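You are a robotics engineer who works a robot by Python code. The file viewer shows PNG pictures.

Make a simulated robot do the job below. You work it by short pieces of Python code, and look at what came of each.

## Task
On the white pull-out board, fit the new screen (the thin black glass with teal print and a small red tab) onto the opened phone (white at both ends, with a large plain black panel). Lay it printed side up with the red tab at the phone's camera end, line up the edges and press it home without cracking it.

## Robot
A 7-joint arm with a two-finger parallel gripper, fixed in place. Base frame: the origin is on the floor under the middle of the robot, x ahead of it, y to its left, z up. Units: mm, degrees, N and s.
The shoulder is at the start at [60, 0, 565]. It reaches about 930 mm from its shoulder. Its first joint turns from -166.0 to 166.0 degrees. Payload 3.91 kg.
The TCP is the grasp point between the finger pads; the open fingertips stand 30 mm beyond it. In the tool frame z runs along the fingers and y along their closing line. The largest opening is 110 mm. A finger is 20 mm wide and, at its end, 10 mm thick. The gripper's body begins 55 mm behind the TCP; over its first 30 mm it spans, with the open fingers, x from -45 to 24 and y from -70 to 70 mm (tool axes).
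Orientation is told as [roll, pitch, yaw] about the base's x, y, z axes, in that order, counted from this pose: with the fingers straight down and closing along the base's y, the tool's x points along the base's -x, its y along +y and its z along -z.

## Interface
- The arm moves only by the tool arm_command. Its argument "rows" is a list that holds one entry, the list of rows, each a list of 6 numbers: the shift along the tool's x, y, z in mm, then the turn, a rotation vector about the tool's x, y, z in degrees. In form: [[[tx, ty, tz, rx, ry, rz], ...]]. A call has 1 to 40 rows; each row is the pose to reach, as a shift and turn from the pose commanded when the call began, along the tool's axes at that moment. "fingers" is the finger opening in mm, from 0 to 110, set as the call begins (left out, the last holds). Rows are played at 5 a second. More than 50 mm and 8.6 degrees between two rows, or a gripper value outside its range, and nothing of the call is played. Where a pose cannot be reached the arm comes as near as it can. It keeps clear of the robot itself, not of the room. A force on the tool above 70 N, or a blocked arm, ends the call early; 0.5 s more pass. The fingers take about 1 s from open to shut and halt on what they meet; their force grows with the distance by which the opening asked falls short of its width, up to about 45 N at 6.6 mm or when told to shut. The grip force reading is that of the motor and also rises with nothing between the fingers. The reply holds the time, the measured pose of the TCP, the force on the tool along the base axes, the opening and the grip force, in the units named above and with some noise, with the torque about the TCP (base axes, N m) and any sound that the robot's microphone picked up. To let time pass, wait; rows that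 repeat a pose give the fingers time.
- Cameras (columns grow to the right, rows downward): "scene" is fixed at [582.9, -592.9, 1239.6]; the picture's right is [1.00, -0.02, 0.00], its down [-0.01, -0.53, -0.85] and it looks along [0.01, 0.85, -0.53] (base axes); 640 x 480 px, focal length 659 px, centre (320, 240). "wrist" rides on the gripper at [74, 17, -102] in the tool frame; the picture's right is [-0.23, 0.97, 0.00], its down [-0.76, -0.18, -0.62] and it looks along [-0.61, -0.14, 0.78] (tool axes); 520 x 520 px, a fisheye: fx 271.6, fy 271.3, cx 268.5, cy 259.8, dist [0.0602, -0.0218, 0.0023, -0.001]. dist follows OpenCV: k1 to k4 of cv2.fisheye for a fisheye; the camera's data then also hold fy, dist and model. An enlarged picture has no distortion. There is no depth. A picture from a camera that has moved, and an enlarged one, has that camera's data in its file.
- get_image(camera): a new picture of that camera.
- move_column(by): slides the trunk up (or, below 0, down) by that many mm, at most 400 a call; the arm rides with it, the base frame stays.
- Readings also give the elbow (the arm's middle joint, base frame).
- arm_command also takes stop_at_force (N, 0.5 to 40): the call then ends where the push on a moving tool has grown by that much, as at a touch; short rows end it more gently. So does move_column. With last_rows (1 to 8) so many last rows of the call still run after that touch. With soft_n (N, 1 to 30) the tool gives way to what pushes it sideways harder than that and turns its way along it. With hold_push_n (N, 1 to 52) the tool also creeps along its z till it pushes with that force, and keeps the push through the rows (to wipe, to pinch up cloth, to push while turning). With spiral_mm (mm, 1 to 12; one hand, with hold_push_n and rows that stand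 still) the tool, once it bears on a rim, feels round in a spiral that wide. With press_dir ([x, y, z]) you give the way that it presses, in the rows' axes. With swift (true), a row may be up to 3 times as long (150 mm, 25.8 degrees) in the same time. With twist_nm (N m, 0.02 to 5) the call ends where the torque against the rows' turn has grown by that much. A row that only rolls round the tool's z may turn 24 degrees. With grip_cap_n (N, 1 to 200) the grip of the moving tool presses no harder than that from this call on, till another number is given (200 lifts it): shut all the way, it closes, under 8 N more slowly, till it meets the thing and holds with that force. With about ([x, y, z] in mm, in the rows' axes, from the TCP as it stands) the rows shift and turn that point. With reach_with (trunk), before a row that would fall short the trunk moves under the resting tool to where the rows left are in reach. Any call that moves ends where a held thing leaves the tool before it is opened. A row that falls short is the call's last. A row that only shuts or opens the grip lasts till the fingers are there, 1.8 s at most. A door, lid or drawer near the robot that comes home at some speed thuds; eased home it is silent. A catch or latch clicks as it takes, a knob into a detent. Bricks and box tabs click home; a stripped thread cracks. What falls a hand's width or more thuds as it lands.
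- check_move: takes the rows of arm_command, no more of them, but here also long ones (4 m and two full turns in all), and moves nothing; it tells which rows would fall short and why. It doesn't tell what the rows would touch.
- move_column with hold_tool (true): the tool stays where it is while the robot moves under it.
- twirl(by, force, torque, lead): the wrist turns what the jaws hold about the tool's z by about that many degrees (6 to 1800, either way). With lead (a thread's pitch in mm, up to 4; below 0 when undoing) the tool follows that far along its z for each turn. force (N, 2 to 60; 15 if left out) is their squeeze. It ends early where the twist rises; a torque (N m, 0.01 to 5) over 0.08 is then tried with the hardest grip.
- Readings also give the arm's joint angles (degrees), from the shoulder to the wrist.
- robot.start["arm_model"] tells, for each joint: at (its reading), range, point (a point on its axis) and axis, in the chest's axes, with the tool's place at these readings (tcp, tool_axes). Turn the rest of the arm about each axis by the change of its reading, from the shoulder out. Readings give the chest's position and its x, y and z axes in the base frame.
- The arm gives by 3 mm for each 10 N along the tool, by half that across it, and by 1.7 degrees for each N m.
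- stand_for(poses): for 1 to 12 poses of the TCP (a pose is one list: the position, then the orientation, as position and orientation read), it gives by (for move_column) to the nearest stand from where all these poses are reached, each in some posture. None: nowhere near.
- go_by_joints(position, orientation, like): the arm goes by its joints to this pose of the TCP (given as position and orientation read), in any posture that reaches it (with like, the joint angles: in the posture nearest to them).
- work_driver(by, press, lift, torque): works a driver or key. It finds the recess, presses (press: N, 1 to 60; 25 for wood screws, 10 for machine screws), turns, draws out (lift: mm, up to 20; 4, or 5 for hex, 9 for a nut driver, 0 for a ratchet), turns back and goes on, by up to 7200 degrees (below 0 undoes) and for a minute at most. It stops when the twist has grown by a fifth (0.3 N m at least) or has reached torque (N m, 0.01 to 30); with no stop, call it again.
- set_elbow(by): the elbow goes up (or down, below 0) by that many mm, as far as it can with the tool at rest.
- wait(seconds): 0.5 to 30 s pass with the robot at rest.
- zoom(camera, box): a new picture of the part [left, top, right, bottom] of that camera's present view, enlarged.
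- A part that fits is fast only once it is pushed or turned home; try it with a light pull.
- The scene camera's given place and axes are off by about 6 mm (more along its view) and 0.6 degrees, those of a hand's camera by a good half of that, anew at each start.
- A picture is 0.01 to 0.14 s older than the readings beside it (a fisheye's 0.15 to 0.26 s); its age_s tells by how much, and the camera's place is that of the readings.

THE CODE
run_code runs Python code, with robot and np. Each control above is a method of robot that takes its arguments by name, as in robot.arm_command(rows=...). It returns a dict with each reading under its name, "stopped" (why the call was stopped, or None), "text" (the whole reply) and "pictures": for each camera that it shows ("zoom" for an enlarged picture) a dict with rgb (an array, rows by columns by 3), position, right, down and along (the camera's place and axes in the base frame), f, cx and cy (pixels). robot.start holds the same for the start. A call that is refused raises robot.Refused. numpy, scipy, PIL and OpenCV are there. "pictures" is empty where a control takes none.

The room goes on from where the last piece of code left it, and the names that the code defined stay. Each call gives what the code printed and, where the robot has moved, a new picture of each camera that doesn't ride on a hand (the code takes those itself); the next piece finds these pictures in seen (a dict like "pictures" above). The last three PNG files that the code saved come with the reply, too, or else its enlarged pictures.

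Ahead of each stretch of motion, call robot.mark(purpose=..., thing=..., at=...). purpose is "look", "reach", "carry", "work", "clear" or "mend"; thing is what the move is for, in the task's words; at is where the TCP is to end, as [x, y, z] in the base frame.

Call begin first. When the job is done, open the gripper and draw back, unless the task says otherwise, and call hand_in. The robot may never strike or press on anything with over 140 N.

Request:
begin()

```text
The code runs in /workdir/runs/start0.
time_s: 0.0
position: [350.4, 213.7, 902.2]
orientation: [-0.1, 0.1, 0.0]
contact_force: [0.2, -0.3, -0.2]
moment: [0.01, -0.01, 0.03]
finger_gap: 110.0
grip_force: 0.1
joint angles: [-28.3, 2.5, 8.6, 64.4, -0.3, 113.1, 36.8]
elbow: [106.4, 31.3, 938.8]
trunk travel left (down, up): [-120.0, 70.0]
chest position: [0.6, 1.7, 565.2]
chest axes: [[1.0, -0.0002, -0.0009], [0.0002, 1.0, -0.002], [0.0009, 0.002, 1.0]]
at 0 s; pictures: scene
```

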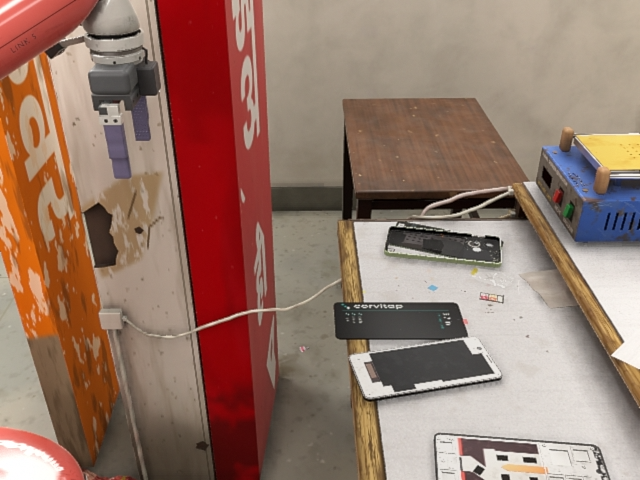

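```python
from PIL import Image
import cv2
print(robot.start.keys())
print(robot.start['arm_model'])
def sv(p,n): Image.fromarray(p['rgb']).save(n)
z=robot.zoom(camera='scene',box=[320,280,520,430]); print(z['text'])
Z0=z['pictures']['zoom']; print({k:v for k,v in Z0.items() if k!='rgb'}, Z0['rgb'].shape)
sv(Z0,'a.png')
w=robot.get_image(camera='wrist'); W0=w['pictures']['wrist']; sv(W0,'b.png')
print({k:v for k,v in W0.items() if k!='rgb'})
S0=robot.start['pictures']['scene'];print({k:v for k,v in S0.items() if k!='rgb'})
Image.fromarray(S0['rgb']).resize((1280,960),Image.LANCZOS).save('c.png')
```

```text
dict_keys(['stopped', 'text', 'time_s', 'position', 'orientation', 'contact_force', 'moment', 'finger_gap', 'grip_force', 'joint angles', 'elbow', 'trunk travel left (down, up)', 'chest position', 'chest axes', 'pictures', 'arm_model'])
{'at': [-28.27, 2.47, 8.63, 64.4, -0.34, 113.11, 36.79], 'range': [[-164.0, 164.0], [-84.0, 118.0], [-147.0, 147.0], [2.0, 147.0], [-164.0, 164.0], [-115.0, 115.0], [-172.0, 172.0]], 'point': [[59.7, -0.8, -167.2], [59.5, -1.1, 0.3], [63.7, 0.9, 112.5], [103.8, 28.6, 372.8], [173.4, 80.1, 451.4], [346.5, 209.2, 544.2], [346.5, 209.4, 474.2]], 'axis': [[0.0009, 0.002, -1.0], [-0.4737, 0.8807, 0.0014], [0.0371, 0.0184, 0.9991], [-0.6004, 0.7997, 0.0076], [0.7365, 0.5492, 0.3949], [-0.5985, 0.8011, 0.0021], [0.0008, 0.0033, -1.0]], 'slides': [False, False, False, False, False, False, False], 'tcp': [346.6, 209.8, 339.2], 'tool_axes': [[-1.0, 0.0004, -0.0008], [0.0004, 1.0, 0.0033], [0.0008, 0.0033, -1.0]]}
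3.20 times; it has an f, cx and cy of its own
{'position': array([ 582.9, -592.9, 1239.6]), 'right': array([ 0.9999, -0.0171,  0.    ]), 'down': array([-0.0091, -0.5307, -0.8475]), 'along': array([ 0.0145,  0.8474, -0.5308]), 'f': 2110.1, 'cx': 0.0, 'cy': -128.0, 'age_s': 0.044} (480, 640, 3)
{'position': array([ 274.5,  229.7, 1003.9]), 'right': array([ 2.271e-01,  9.739e-01, -3.000e-04]), 'down': array([ 0.7622, -0.1775,  0.6226]), 'along': array([ 0.6063, -0.1417, -0.7825]), 'f': 271.6, 'cx': 268.5, 'cy': 259.8, 'fy': 271.3, 'dist': array([ 0.0602, -0.0218,  0.0023, -0.001 ]), 'model': 'fisheye', 'age_s': 0.192}
{'position': array([ 582.9, -592.9, 1239.6]), 'right': array([ 0.9999, -0.0171,  0.    ]), 'down': array([-0.0091, -0.5307, -0.8475]), 'along': array([ 0.0145,  0.8474, -0.5308]), 'f': 659.4, 'cx': 320.0, 'cy': 240.0, 'age_s': 0.044}
at 0 s; pictures: a.png, b.png, c.png
```

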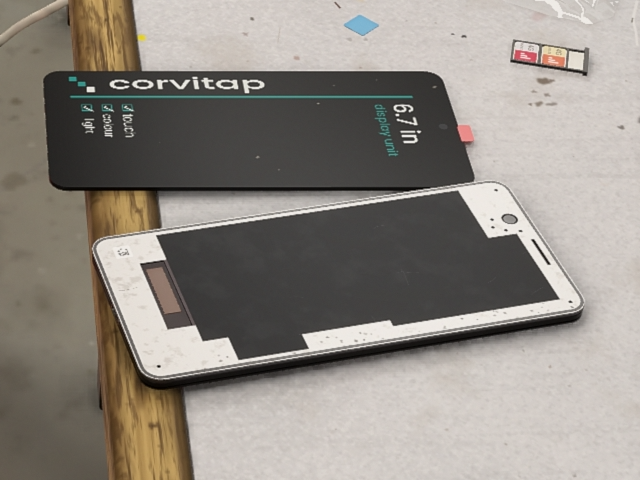

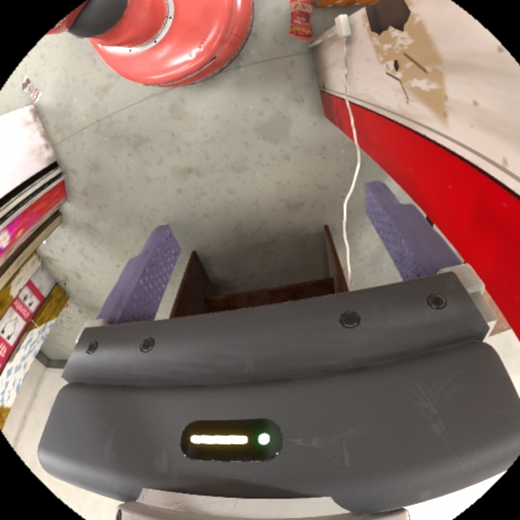

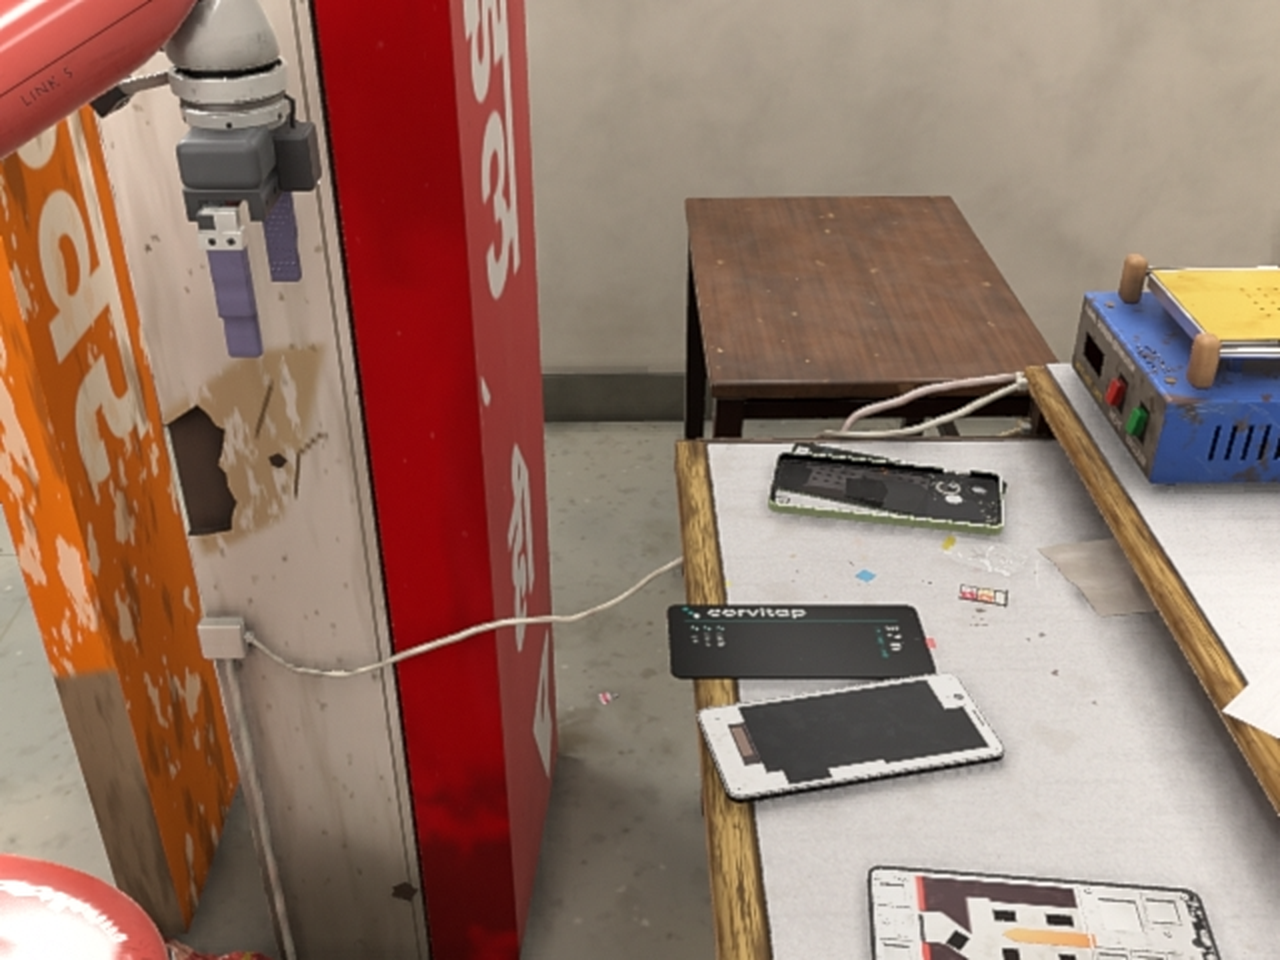

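```python
ZS={}
for n,b in dict(a=[325,290,405,350],b=[420,290,520,365],c=[335,340,425,407.5]).items():
    z=robot.zoom(camera='scene',box=b); ZS[n]=z['pictures']['zoom']; print(z['text'],ZS[n]['f'],ZS[n]['cx'],ZS[n]['cy'])
    Image.fromarray(ZS[n]['rgb']).resize((1280,960),Image.LANCZOS).save(n+'.png')
```

```text
8.00 times; it has an f, cx and cy of its own 5275.2 -40.0 -400.0
6.40 times; it has an f, cx and cy of its own 4220.1 -640.0 -320.0
7.11 times; it has an f, cx and cy of its own 4689.0 -106.7 -711.1
at 0 s; pictures: a.png, b.png, c.png
```

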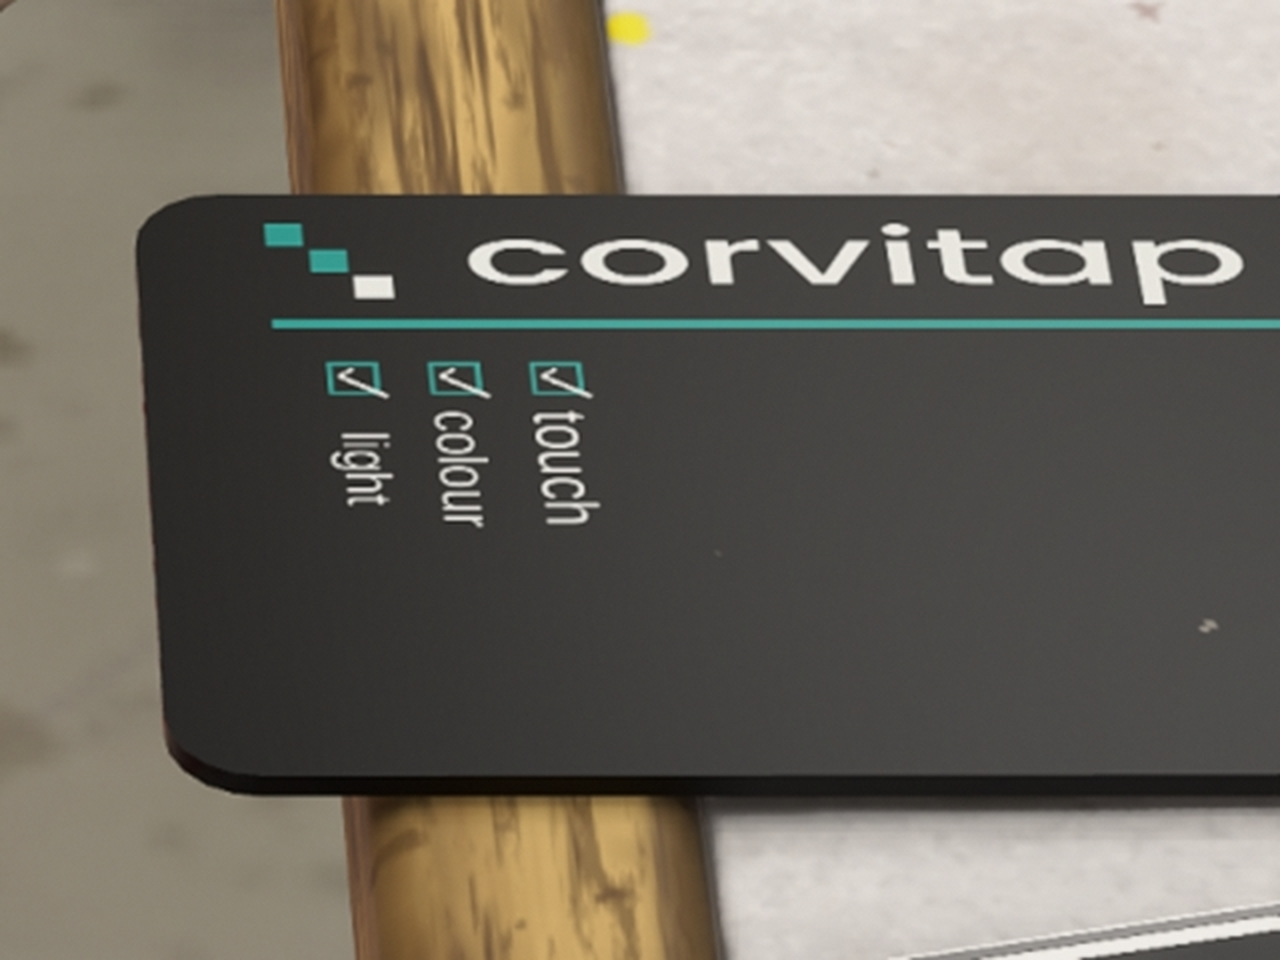

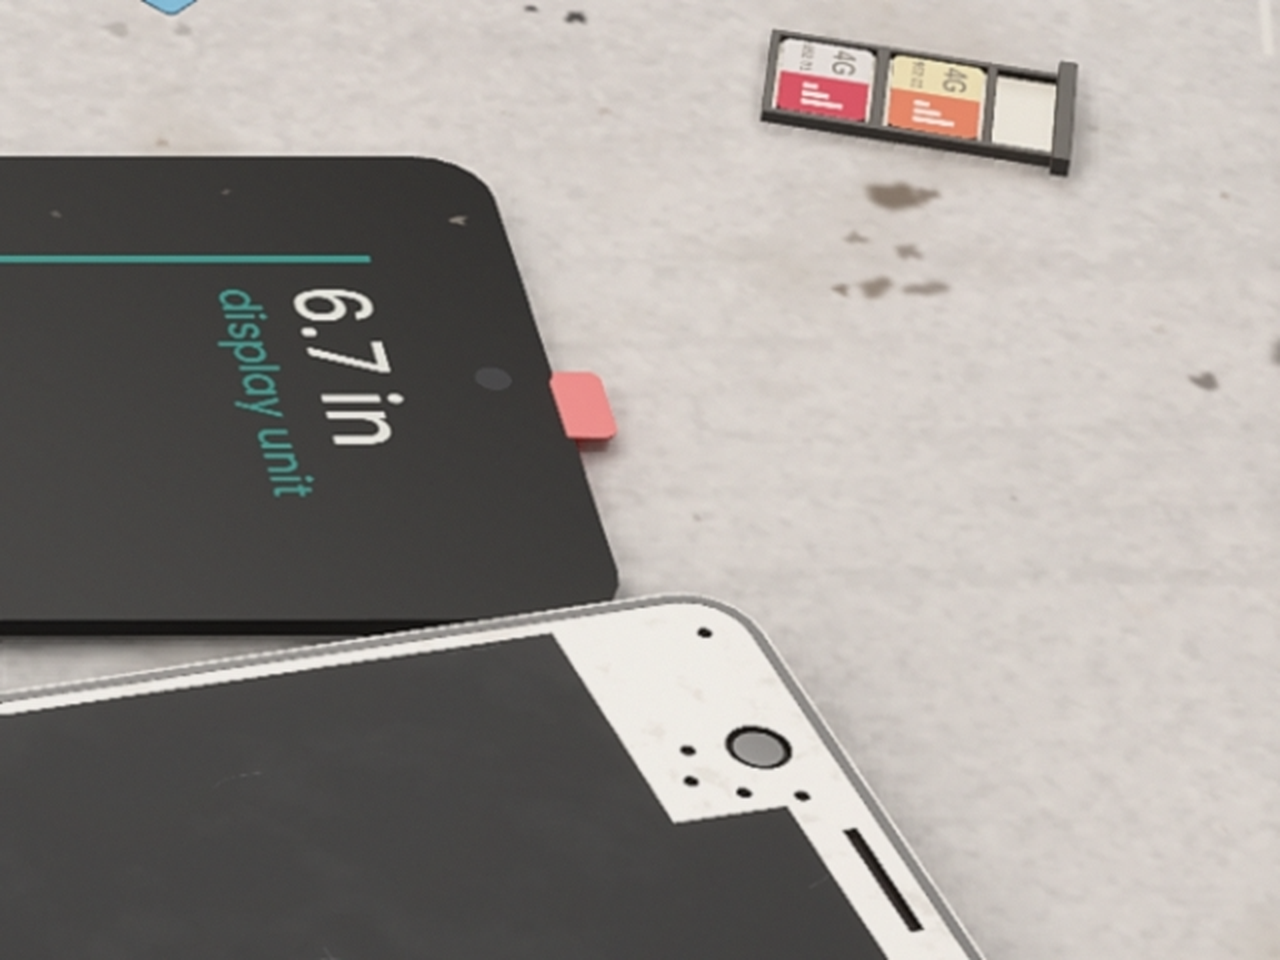

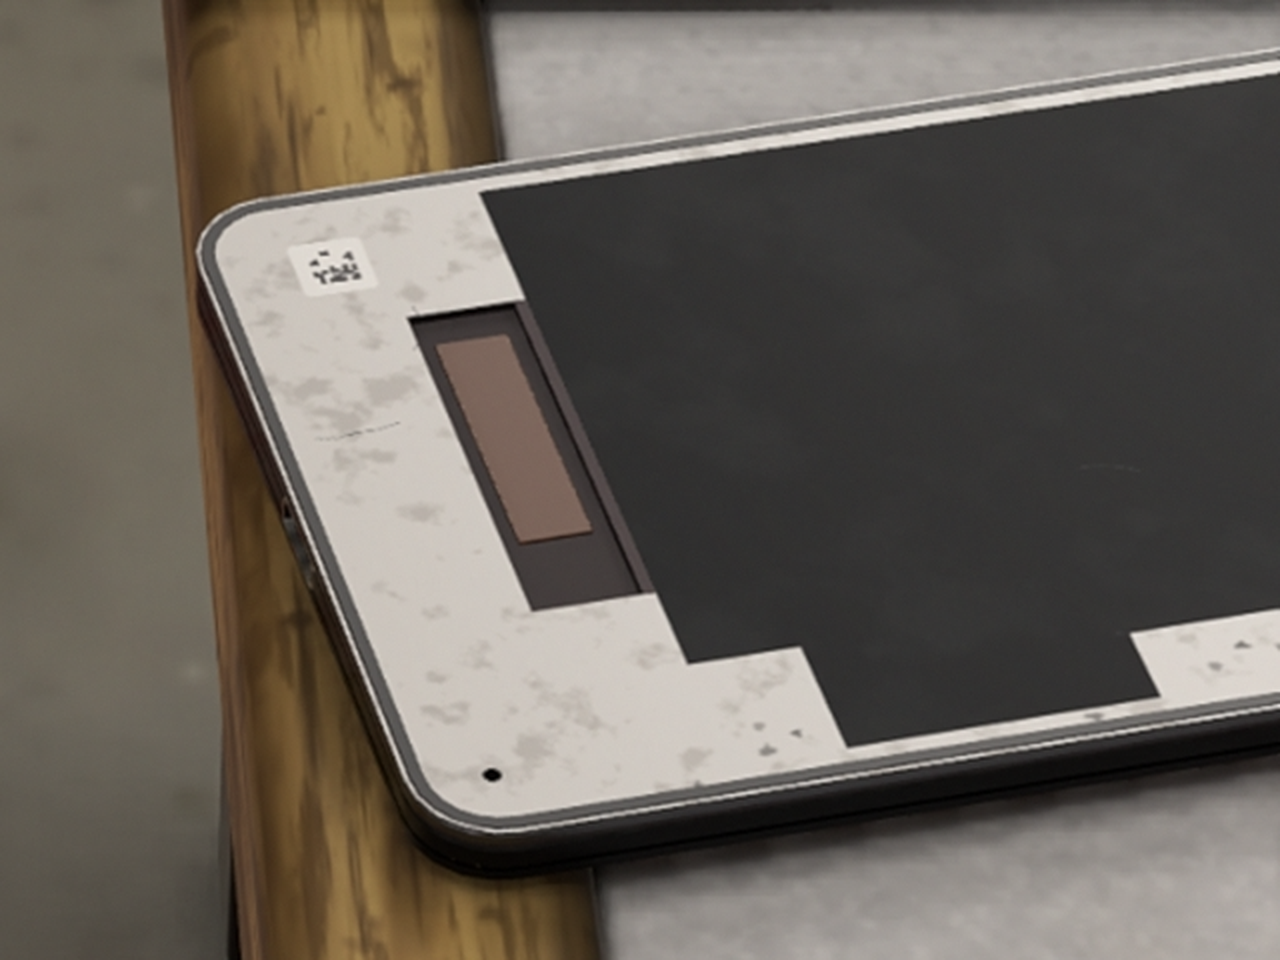

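```python
def ray(p,u,v):
    u=np.asarray(u,float);v=np.asarray(v,float)
    if p.get('model')=='fisheye':
        K=np.array([[p['f'],0,p['cx']],[0,p['fy'],p['cy']],[0,0,1]])
        q=cv2.fisheye.undistortPoints(np.stack([u,v],-1).reshape(-1,1,2),K,np.array(p['dist'])).reshape(u.shape+(2,))
        x,y=q[...,0],q[...,1]
    else:
        x=(u-p['cx'])/p['f'];y=(v-p['cy'])/p['f']
    return x[...,None]*p['right']+y[...,None]*p['down']+p['along']
def onz(p,u,v,z):
    d=ray(p,u,v); t=(z-p['position'][2])/d[...,2]
    return p['position']+d*t[...,None]
def proj(p,P):
    d=np.asarray(P,float)-p['position']
    x=d@p['right'];y=d@p['down'];zz=d@p['along']
    if p.get('model')=='fisheye':
        r=np.hypot(x,y);th=np.arctan2(r,zz);k=p['dist']
        td=th*(1+k[0]*th**2+k[1]*th**4+k[2]*th**6+k[3]*th**8)
        return np.stack([p['cx']+p['f']*td*x/r,p['cy']+p['fy']*td*y/r],-1)
    return np.stack([p['cx']+p['f']*x/zz,p['cy']+p['f']*y/zz],-1)
def top(p,z,x0,x1,y0,y1,s):
    X,Y=np.meshgrid(np.arange(x0,x1,1/s),np.arange(y1,y0,-1/s))
    uv=proj(p,np.stack([X,Y,np.full_like(X,z)],-1)).astype(np.float32)-0.5
    return cv2.remap(p['rgb'],uv[...,0],uv[...,1],cv2.INTER_CUBIC)
T=top(Z0,717,590,830,-110,110,5); Image.fromarray(T).save('a.png')
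z=robot.zoom(camera='scene',box=[430,330,510,390]); ZS['d']=z['pictures']['zoom']
Image.fromarray(ZS['d']['rgb']).resize((1280,960),Image.LANCZOS).save('b.png')
z=robot.zoom(camera='scene',box=[20,20,240,185]); ZS['g']=z['pictures']['zoom']
Image.fromarray(ZS['g']['rgb']).resize((1280,960),Image.LANCZOS).save('c.png')
```

```text
at 0 s; pictures: a.png, b.png, c.png
```

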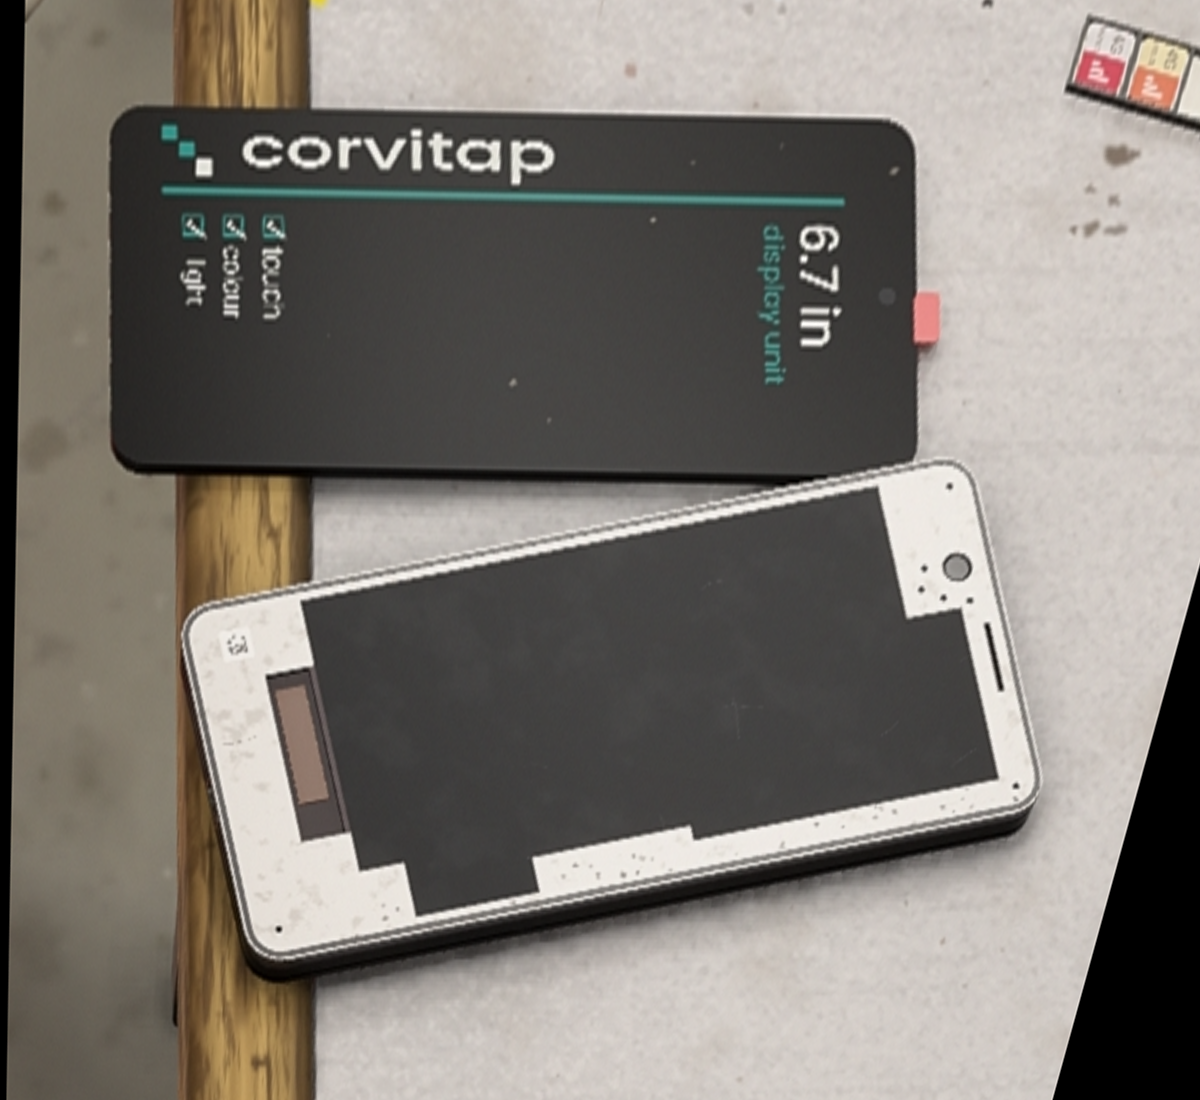

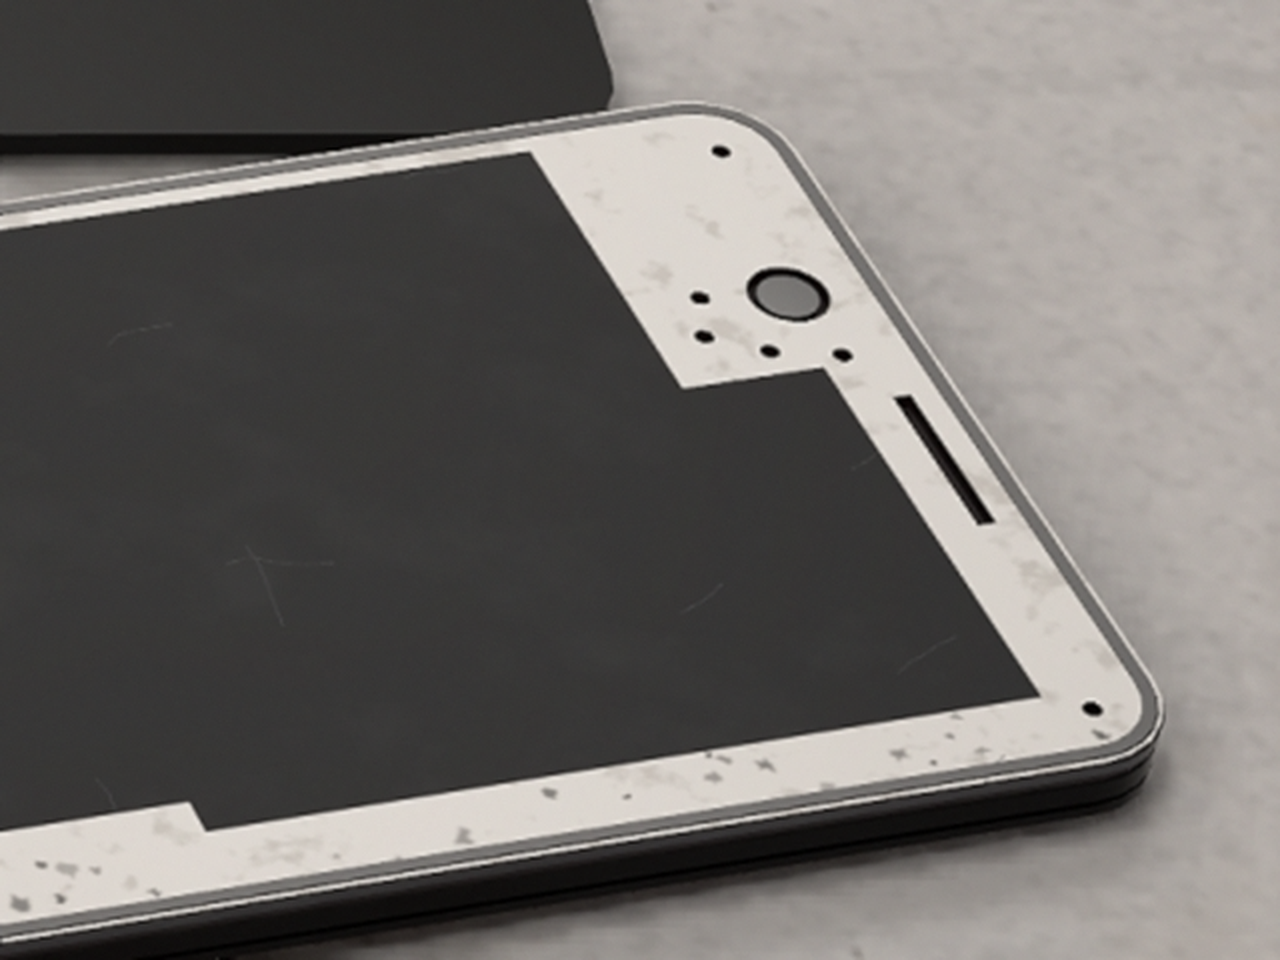

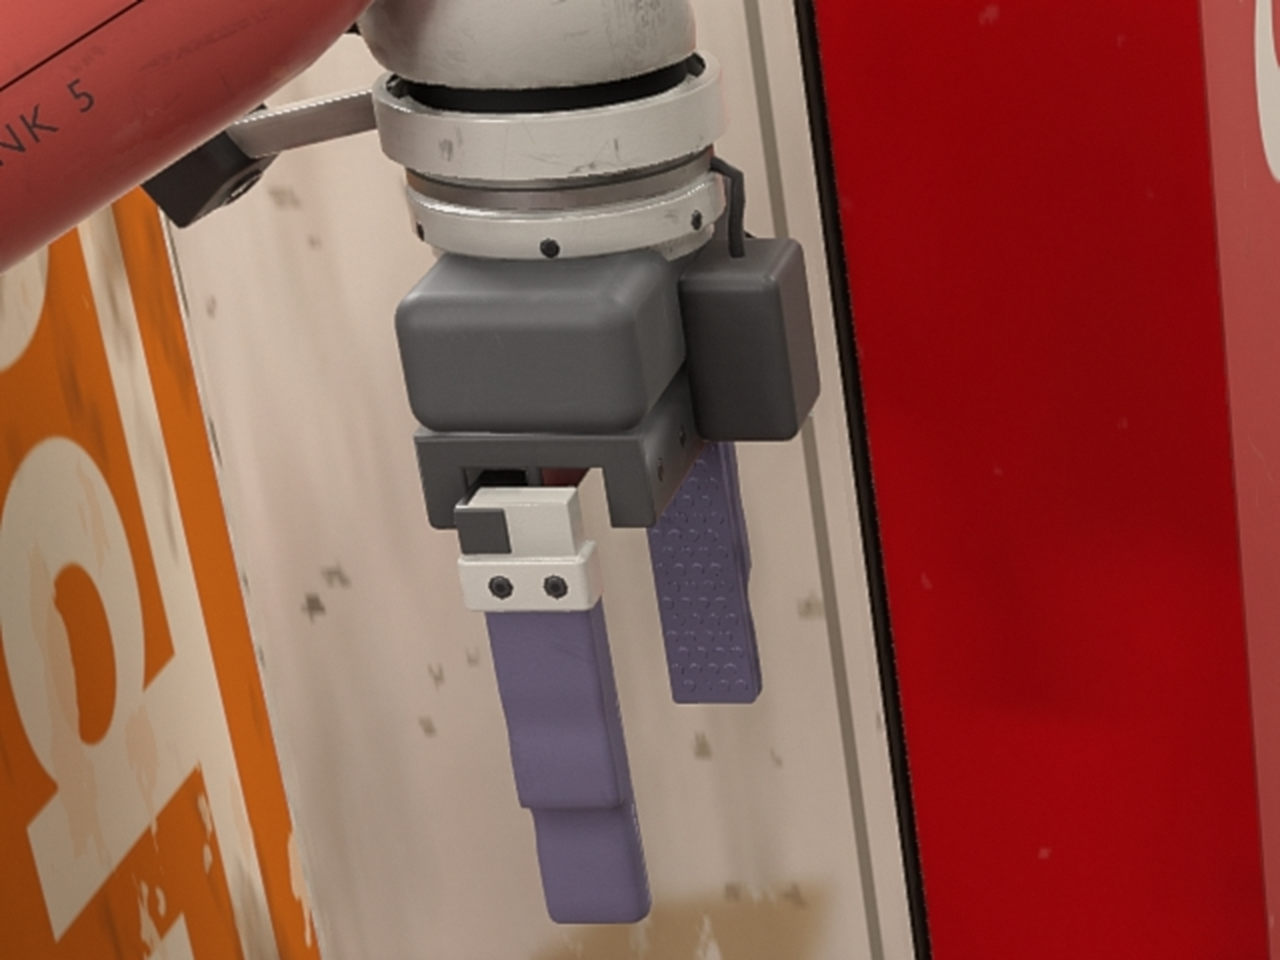

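```python
from scipy.spatial.transform import Rotation as Rot
R0=np.diag([-1.,1,-1])
def Rof(o): return Rot.from_euler('xyz',o,degrees=True).as_matrix()@R0
def row(p0,Ra,p1,Rb):
    return list(Ra.T@(np.array(p1,float)-p0))+list(Rot.from_matrix(Ra.T@Rb).as_rotvec(degrees=True))
p0=np.array(robot.start['position']);Ra=Rof(robot.start['orientation'])
for poses in ([[690,52,746,0,0,0]],[[690,52,746,0,0,0],[712,-38,753,0,0,12]],[[690,52,780,0,0,0],[700,-38,780,0,0,12]],[[680,52,800,0,0,0]],[[670,52,746,0,0,0],[690,-40,770,0,0,12]],[[640,52,840,0,0,0]],[[770,-25,755,0,-20,12]]):
    try:
        r=robot.stand_for(poses=poses); print(poses,r['text'])
    except robot.Refused as e: print('ref',e)
print(robot.check_move(rows=[[row(p0,Ra,[600,60,860],Rof([0,0,0])),row(p0,Ra,[690,52,746],Rof([0,0,0]))]])['text'])
```

```text
[[690, 52, 746, 0, 0, 0]] by: None
[[690, 52, 746, 0, 0, 0], [712, -38, 753, 0, 0, 12]] by: None
[[690, 52, 780, 0, 0, 0], [700, -38, 780, 0, 0, 12]] by: None
[[680, 52, 800, 0, 0, 0]] by: None
[[670, 52, 746, 0, 0, 0], [690, -40, 770, 0, 0, 12]] by: None
[[640, 52, 840, 0, 0, 0]] by: None
[[770, -25, 755, 0, -20, 12]] by: None
would fall short: row 1, 2 (row 1: joint 6 at its end (1 is at the shoulder); short by 74.0 mm and 0.0 degrees; the last pose is in reach with the trunk moved by 50.0 mm; with reach_with the robot looks for a place from which the rows are in reach)
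at 0 s; pictures: scene
```

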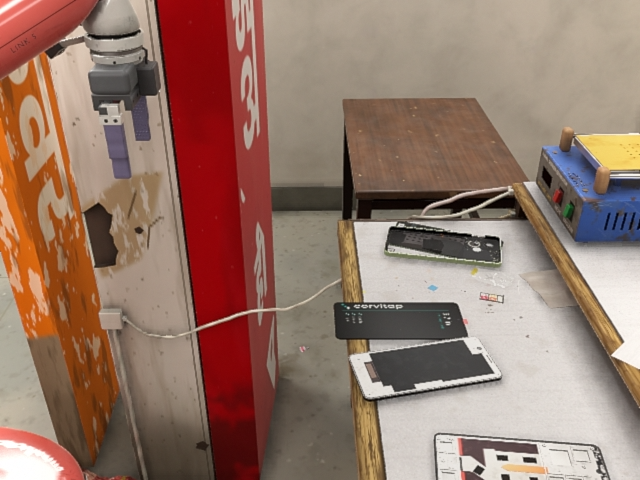

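```python
from scipy.optimize import least_squares
AM=robot.start['arm_model']
at=np.array(AM['at']);PT=np.array(AM['point']);AX=np.array(AM['axis']);RG=np.array(AM['range'])
def fk(q,ch):
    R=np.eye(3);t=np.zeros(3);pts=[]
    for i in range(7):
        pts.append(R@PT[i]+t)
        Ri=Rot.from_rotvec(AX[i]/np.linalg.norm(AX[i])*np.radians(q[i]-at[i])).as_matrix()
        ti=PT[i]-Ri@PT[i]
        t=R@ti+t;R=R@Ri
    off=np.array([0.6,1.7,ch])
    return R@np.array(AM['tcp'])+t+off, R@np.array(AM['tool_axes']).T, np.array(pts)+off
def ik(p,R,ch,q0=None):
    if q0 is None:q0=np.array([0,45,0,30,0,105,0.])
    def f(q):
        pp,RR,_=fk(q,ch)
        return np.r_[pp-p,5*Rot.from_matrix(R.T@RR).as_rotvec(degrees=True),0.002*(q-q0)]
    s=least_squares(f,np.clip(q0,RG[:,0]+.1,RG[:,1]-.1),bounds=(RG[:,0],RG[:,1]))
    return s.x,np.linalg.norm(s.fun[:6])
np.set_printoptions(precision=2,suppress=True,linewidth=160)
print(fk(at,565.2)[0])
for p,o in [([690,52,746],[0,0,0]),([670,52,746],[0,0,0]),([690,52,770],[0,0,0]),([712,-38,753],[0,0,12]),([692,-42,753],[0,0,12]),([692,-42,770],[0,0,12]),([712,-38,770],[0,0,12]),([709,-38,770],[0,-5,12]),([707,-38,770],[0,-10,12]),([640,52,820],[0,0,0]),([640,52,820],[0,-10,0]),([600,60,860],[0,-15,0]),([760,-25,755],[0,-20,12])]:
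    for ch in (600,635):
        q,e=ik(np.array(p,float),Rof(o),ch);print(p,o,ch,q,round(e,1))
print(Rof([0,-10,0]))
```

```text
[347.2 211.5 904.4]
[690, 52, 746] [0, 0, 0] 600 [ -4.73  52.09  -0.01  18.62  -0.11 109.35   4.69] 0.0
[690, 52, 746] [0, 0, 0] 635 [-4.66 45.59  0.17 37.34 -0.24 97.13  4.76] 0.0
[670, 52, 746] [0, 0, 0] 600 [ -4.79  41.96   0.24  38.08  -0.28 100.01   4.93] 0.0
[670, 52, 746] [0, 0, 0] 635 [-4.71 39.73  0.37 48.02 -0.35 92.3   4.99] 0.0
[690, 52, 770] [0, 0, 0] 600 [ -7.44  53.91 -23.65  12.08  20.85 113.99   2.1 ] 9.2
[690, 52, 770] [0, 0, 0] 635 [ -4.71  48.64   0.06  27.39  -0.17 104.02   4.72] 0.0
[712, -38, 753] [0, 0, 12] 600 [  3.26  55.29  -0.56  12.07   0.36 110.81 -15.43] 17.4
[712, -38, 753] [0, 0, 12] 635 [  2.71  57.91  -5.53  12.08   4.85 109.69 -15.97] 3.7
[692, -42, 753] [0, 0, 12] 600 [  2.53  54.84 -10.9   12.07   9.56 113.01 -17.04] 2.9
[692, -42, 753] [0, 0, 12] 635 [  4.3   46.73   1.58  33.98  -1.29  99.34 -15.41] 0.0
[692, -42, 770] [0, 0, 12] 600 [  1.63  53.76 -18.62  12.08  16.37 113.68 -17.89] 10.1
[692, -42, 770] [0, 0, 12] 635 [  4.11  49.37   1.3   25.94  -1.15 104.72 -15.55] 0.0
[712, -38, 770] [0, 0, 12] 600 [  3.18  54.05  -1.19  12.07   0.93 111.29 -15.5 ] 24.5
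[712, -38, 770] [0, 0, 12] 635 [  3.02  56.63  -2.73  12.06   2.32 110.25 -15.67] 10.2
[709, -38, 770] [0, -5, 12] 600 [  3.75  53.54  -0.2   12.07   1.49 108.59 -15.29] 9.3
[709, -38, 770] [0, -5, 12] 635 [  4.25  48.93   1.88  26.96  -0.24  99.34 -15.12] 0.0
[707, -38, 770] [0, -10, 12] 600 [  4.87  45.7    2.43  27.39   0.78  97.32 -15.16] 0.0
[707, -38, 770] [0, -10, 12] 635 [  5.29  41.33   2.72  41.64   0.73  87.45 -15.37] 0.0
[640, 52, 820] [0, 0, 0] 600 [ -5.12  42.86   0.09  23.09  -0.19 114.11   5.12] 0.0
[640, 52, 820] [0, 0, 0] 635 [ -4.97  36.43   0.42  41.3   -0.37 102.32   5.24] 0.0
[640, 52, 820] [0, -10, 0] 600 [-5.24 29.81  0.49 47.13 -1.34 93.16  5.45] 0.0
[640, 52, 820] [0, -10, 0] 635 [-5.07 27.56  0.72 56.8  -1.43 85.74  5.66] 0.0
[600, 60, 860] [0, -15, 0] 600 [-6.17 20.06  1.44 56.27 -2.53 88.85  7.17] 0.0
[600, 60, 860] [0, -15, 0] 635 [-5.86 18.05  1.74 65.26 -2.6  81.88  7.47] 0.0
[760, -25, 755] [0, -20, 12] 600 [  4.25  51.1    3.35  21.19   2.22  88.41 -14.29] 0.0
[760, -25, 755] [0, -20, 12] 635 [  4.93  45.54   3.84  38.03   2.17  77.17 -14.83] 0.0
[[-0.98  0.    0.17]
 [ 0.    1.    0.  ]
 [-0.17  0.   -0.98]]
at 0 s; pictures: none, as the robot has not moved
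```

```python
from scipy.spatial.transform import Slerp
ST={}
def show(r):
    ST['r']=r
    print('t',r['time_s'],'p',r['position'],'o',r['orientation'],'F',r['contact_force'],'M',r['moment'],'gap',r['finger_gap'],'grip',r['grip_force'],'stop',r['stopped'])
    for l in r['text'].split('\n'):
        if not l.startswith(('time_s','position','orientation','contact_force','moment','finger_gap','grip_force','elbow','chest')): print('   ',l)
def sync(r): ST['p']=np.array(r['position'],float);ST['R']=Rof(r['orientation'])
def go(p,o,n,ease=True,hold=0,**kw):
    p=np.array(p,float);Rb=Rof(o) if np.ndim(o)==1 else o
    p0,Ra=ST['p'],ST['R'];sl=Slerp([0,1],Rot.from_matrix([Ra,Rb]));rows=[]
    for i in range(1,n+1):
        s=i/n
        if ease:s=s*s*(3-2*s)
        rows.append([float(x) for x in row(p0,Ra,p0+(p-p0)*s,sl(s).as_matrix())])
    rows+= [rows[-1]]*hold
    r=robot.arm_command(rows=[rows],**kw);show(r)
    if r['stopped']: sync(r)
    else: ST['p'],ST['R']=p,Rb
    return r
robot.mark(purpose='reach',thing='new screen',at=[560,95,860])
r=robot.move_column(by=70);show(r);sync(r)
r=go([560,95,860],[0,-12,0],9,fingers=86)
W1=robot.get_image(camera='wrist')['pictures']['wrist']
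Image.fromarray(W1['rgb']).resize((1040,1040),Image.LANCZOS).save('a.png')
```

```text
t 1.4 p [348.0, 214.2, 971.8] o [-0.2, 0.1, 0.0] F [0.2, 0.2, 0.1] M [0.01, -0.05, 0.0] gap 110.0 grip 0.0 stop None
    joint angles: [-28.0, 2.4, 9.0, 64.6, -0.4, 113.0, 36.8]
    trunk travel left (down, up): [-190.0, 0.0]
t 4.4 p [560.1, 92.9, 862.3] o [0.4, -12.0, -0.1] F [0.8, -0.4, 0.4] M [0.01, 0.01, 0.01] gap 86.0 grip 0.1 stop None
    joint angles: [-12.2, 13.6, -1.3, 70.5, -1.5, 84.0, 10.9]
    joints allow a turn about the tool's z of: [170.0, -190.0]
    trunk travel left (down, up): [-190.0, 0.0]
at 4 s; pictures: scene, a.png
```

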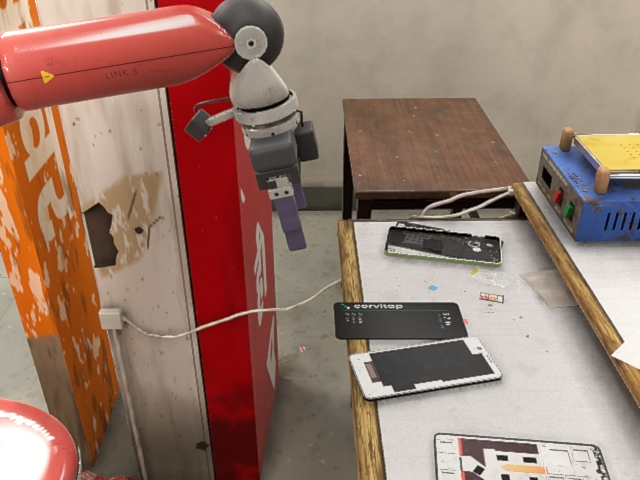

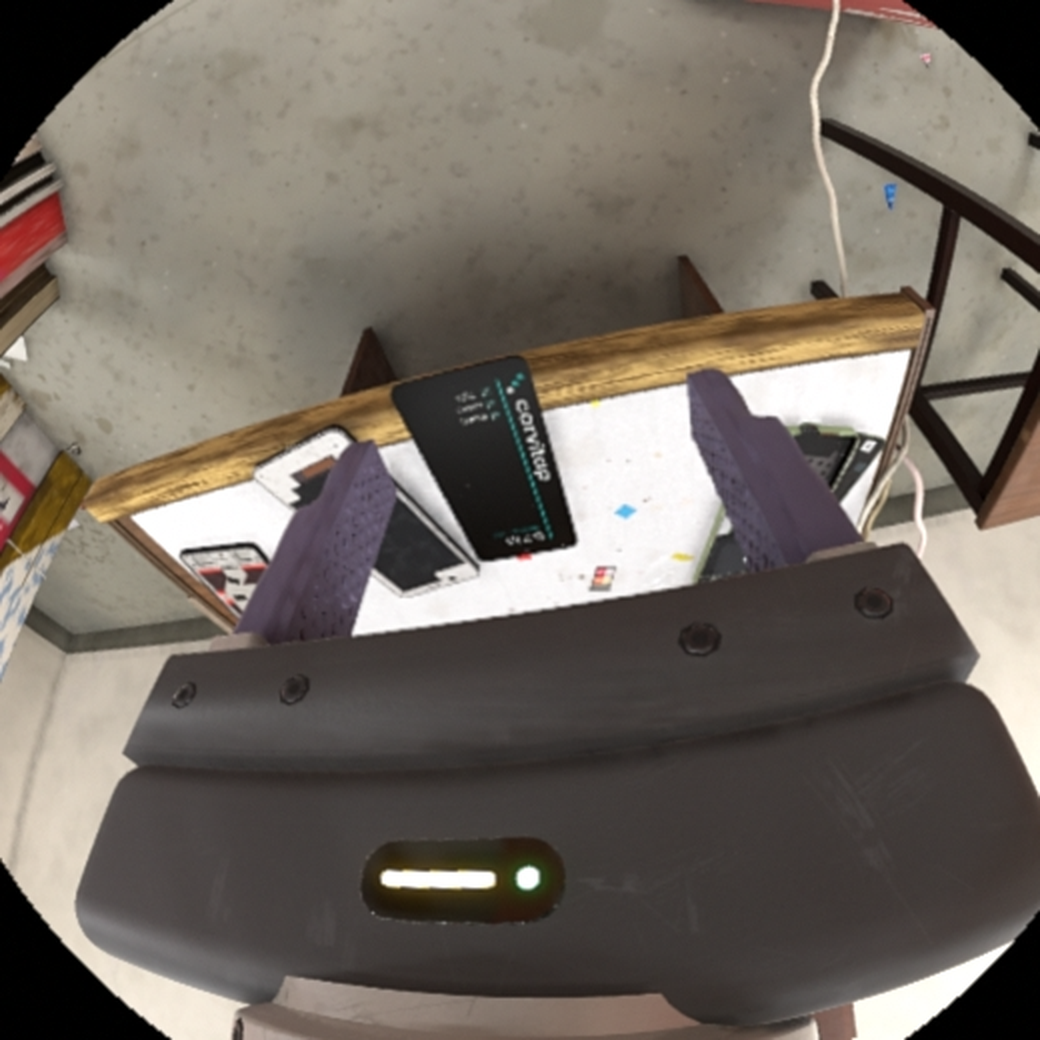

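```python
def zm(cam,box,name=None,sc=2):
    z=robot.zoom(camera=cam,box=box);p=z['pictures']['zoom']
    if name:
        h,w=p['rgb'].shape[:2];Image.fromarray(p['rgb']).resize((w*sc,h*sc),Image.LANCZOS).save(name)
    return p
R1=ST['r']
W1a=zm('wrist',[185,170,305,290],'a.png');print({k:v for k,v in W1a.items() if k!='rgb'})
W1b=zm('wrist',[120,185,250,315],'b.png')
S1g=zm('scene',[230,170,350,260],'c.png')
print(z.keys())
```

```text
{'position': array([467. , 109.3, 946.8]), 'right': array([0.22, 0.97, 0.05]), 'down': array([ 0.62, -0.18,  0.77]), 'along': array([ 0.76, -0.14, -0.64]), 'f': 1116.2, 'cx': 364.2, 'cy': 391.9, 'age_s': 0.174}
dict_keys(['stopped', 'text', '2.91 times; it has an f, cx and cy of its own', 'pictures'])
at 4 s; pictures: a.png, b.png, c.png
```

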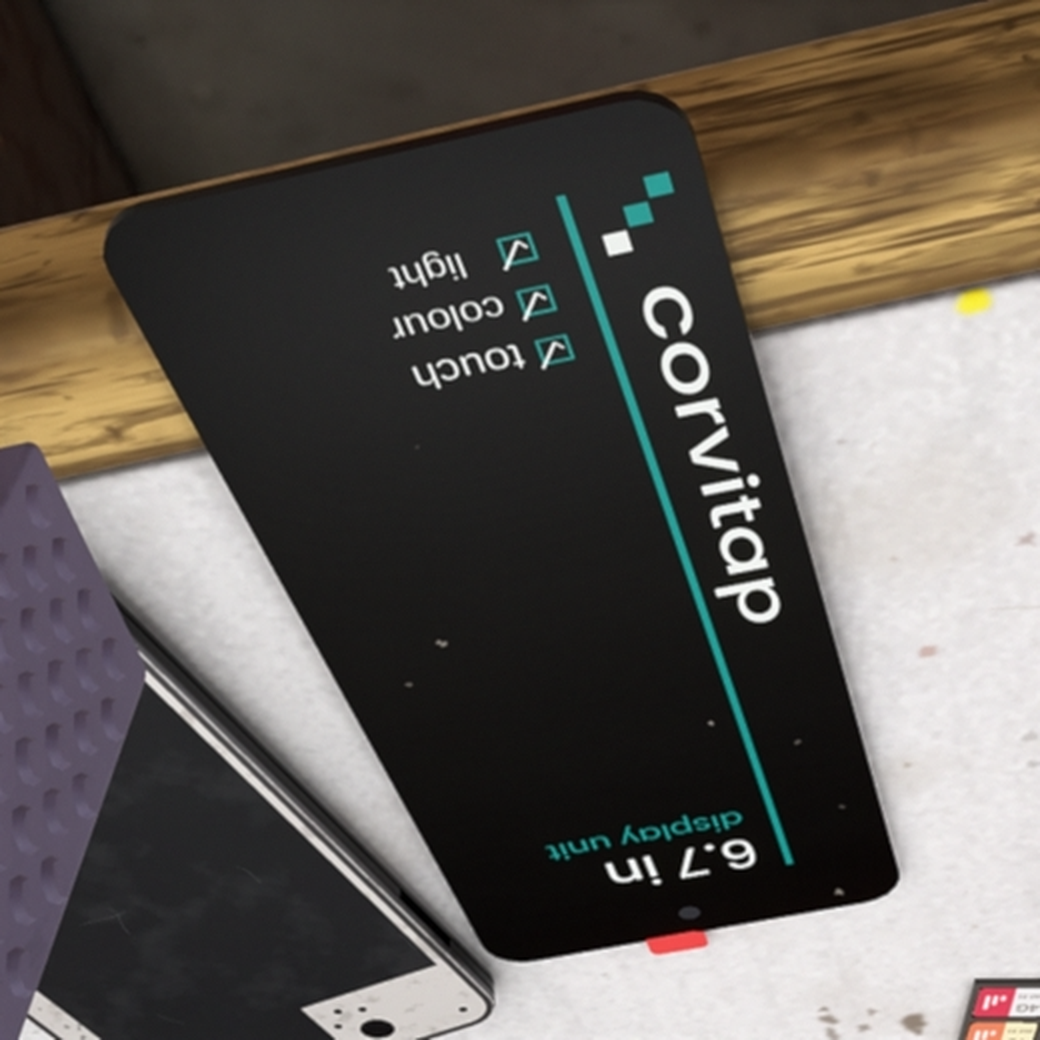

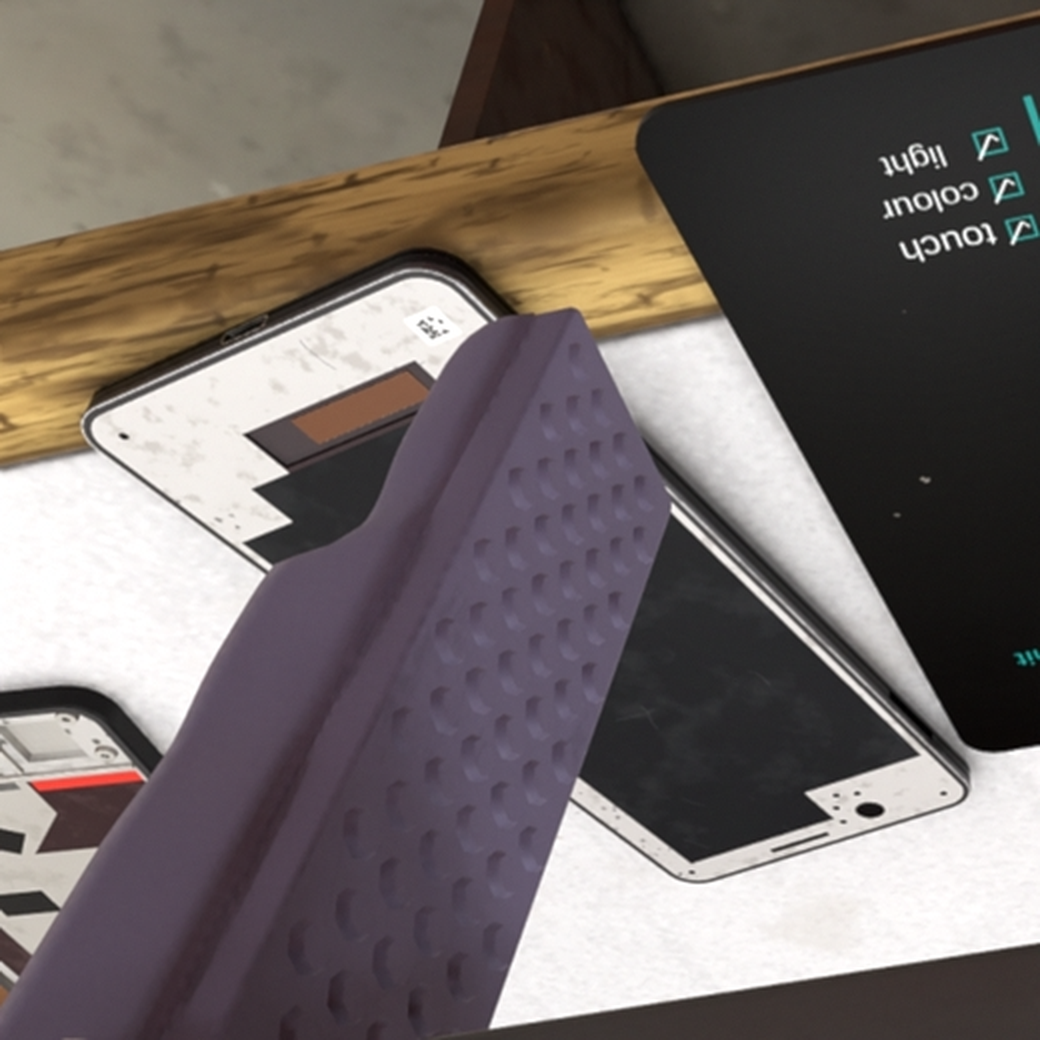

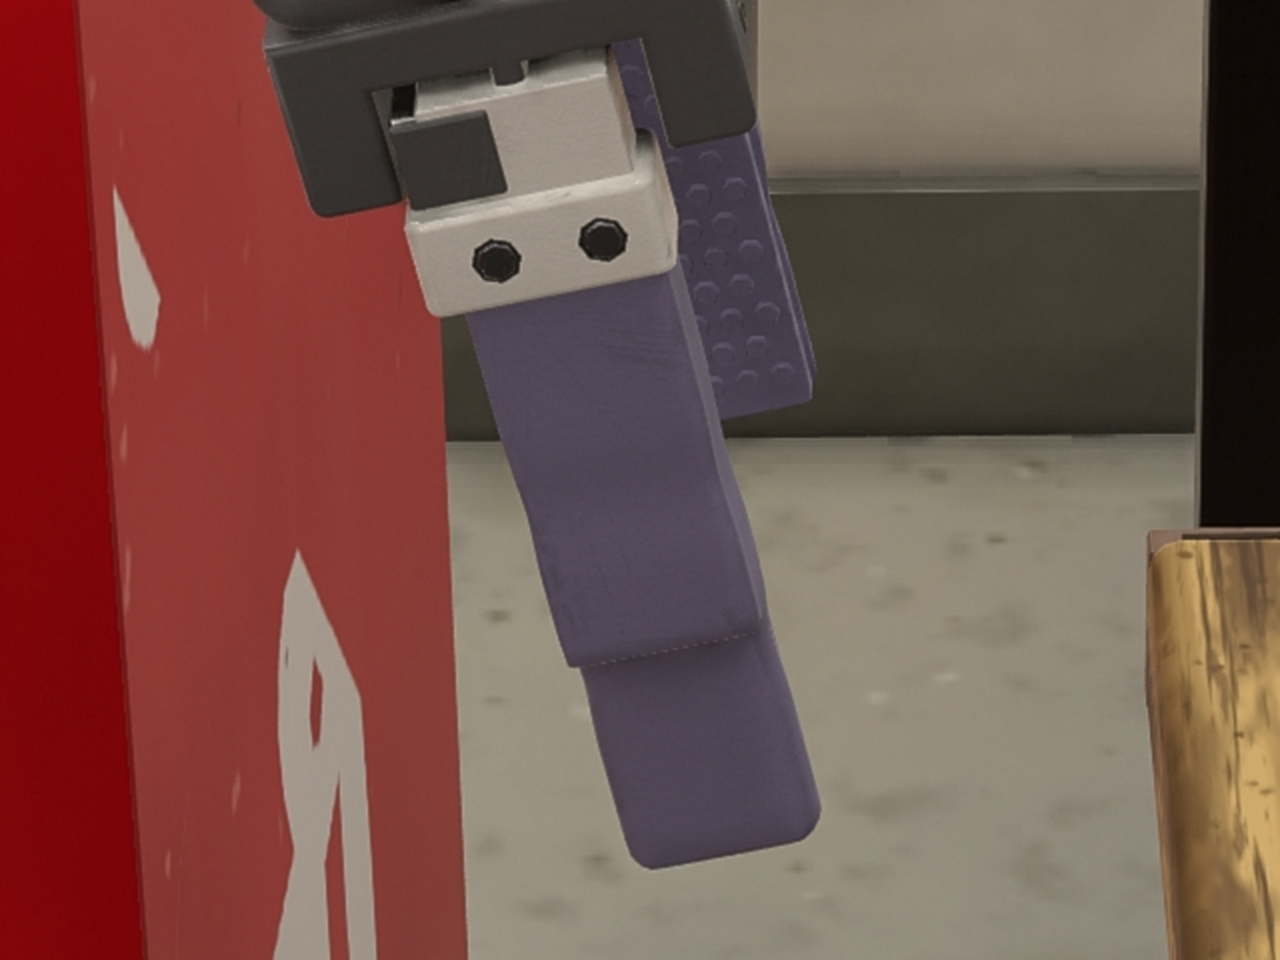

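```python
def tri(obs):
    A=np.zeros((3,3));b=np.zeros(3);L=[]
    for p,u,v in obs:
        d=ray(p,u/2,v/2);d/=np.linalg.norm(d);M=np.eye(3)-np.outer(d,d);A+=M;b+=M@p['position'];L.append((M,p['position']))
    X=np.linalg.solve(A,b);return X,[round(float(np.linalg.norm(M@(X-c))),2) for M,c in L]
OB={
'white sq':[(ZS['a'],374,287),(W1a,617.5,243)],
'line0':[(ZS['a'],272.5,324),(W1a,561,196)],
'line1':[(ZS['b'],370,259),(W1a,789,864)],
'hole':[(ZS['b'],493,379),(W1a,689.5,913)],
'speck':[(ZS['a'],1208,626),(W1a,441,643)],
'yellow':[(ZS['a'],628,28),(W1a,974,301)],
'ph cam':[(ZS['d'],788.5,294),(W1b,870.5,810)],
'ph dot1':[(ZS['d'],721,151),(W1b,943.5,793.5)],
'ph dot2':[(ZS['d'],1092,709),(W1b,692,872.5)],
'ph dot3':[(ZS['c'],492,775),(W1b,123,436)],
'stain':[(ZS['b'],900,195),(W1a,914,1023)],
}
for k,o in OB.items(): print(k,*tri(o))
# fingertip check
def tp(r,v): return np.array(r['position'])+Rof(r['orientation'])@np.array(v,float)
print(proj(S1g,[tp(R1,[-10,43,30]),tp(R1,[-10,-53,30]),tp(R1,[10,-53,30])])*2)
print(proj(ZS['g'],[tp(robot.start,[-10,55,30]),tp(robot.start,[10,55,30]),tp(robot.start,[-10,-65,30]),tp(robot.start,[10,-65,30])])*2)
print(proj(W1b,[tp(R1,[-10,-43,30]),tp(R1,[10,-43,30]),tp(R1,[10,-53,30])])*2)
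```

```text
white sq [630.09  71.03 721.17] [0.33, 0.33]
line0 [621.76  66.29 721.26] [0.37, 0.37]
line1 [757.93  66.01 720.28] [0.32, 0.32]
hole [766.41  46.98 720.32] [0.28, 0.28]
speck [691.35  28.09 721.29] [0.3, 0.3]
yellow [653.84 112.18 716.25] [0.09, 0.09]
ph cam [778.28 -12.41 725.01] [0.1, 0.1]
ph dot1 [776.93   3.66 724.92] [0.02, 0.02]
ph dot2 [789.42 -56.22 725.4 ] [0.34, 0.34]
ph dot3 [643.22 -86.64 727.04] [1.35, 1.35]
stain [813.92  78.22 718.33] [0.53, 0.53]
[[797.45 373.14]
 [795.03 815.07]
 [612.78 849.3 ]]
[[758.08 681.89]
 [674.5  682.33]
 [645.13 904.73]
 [551.13 905.3 ]]
[[703.9  504.17]
 [608.77 302.47]
 [491.05 327.44]]
at 4 s; pictures: none, as the robot has not moved
```

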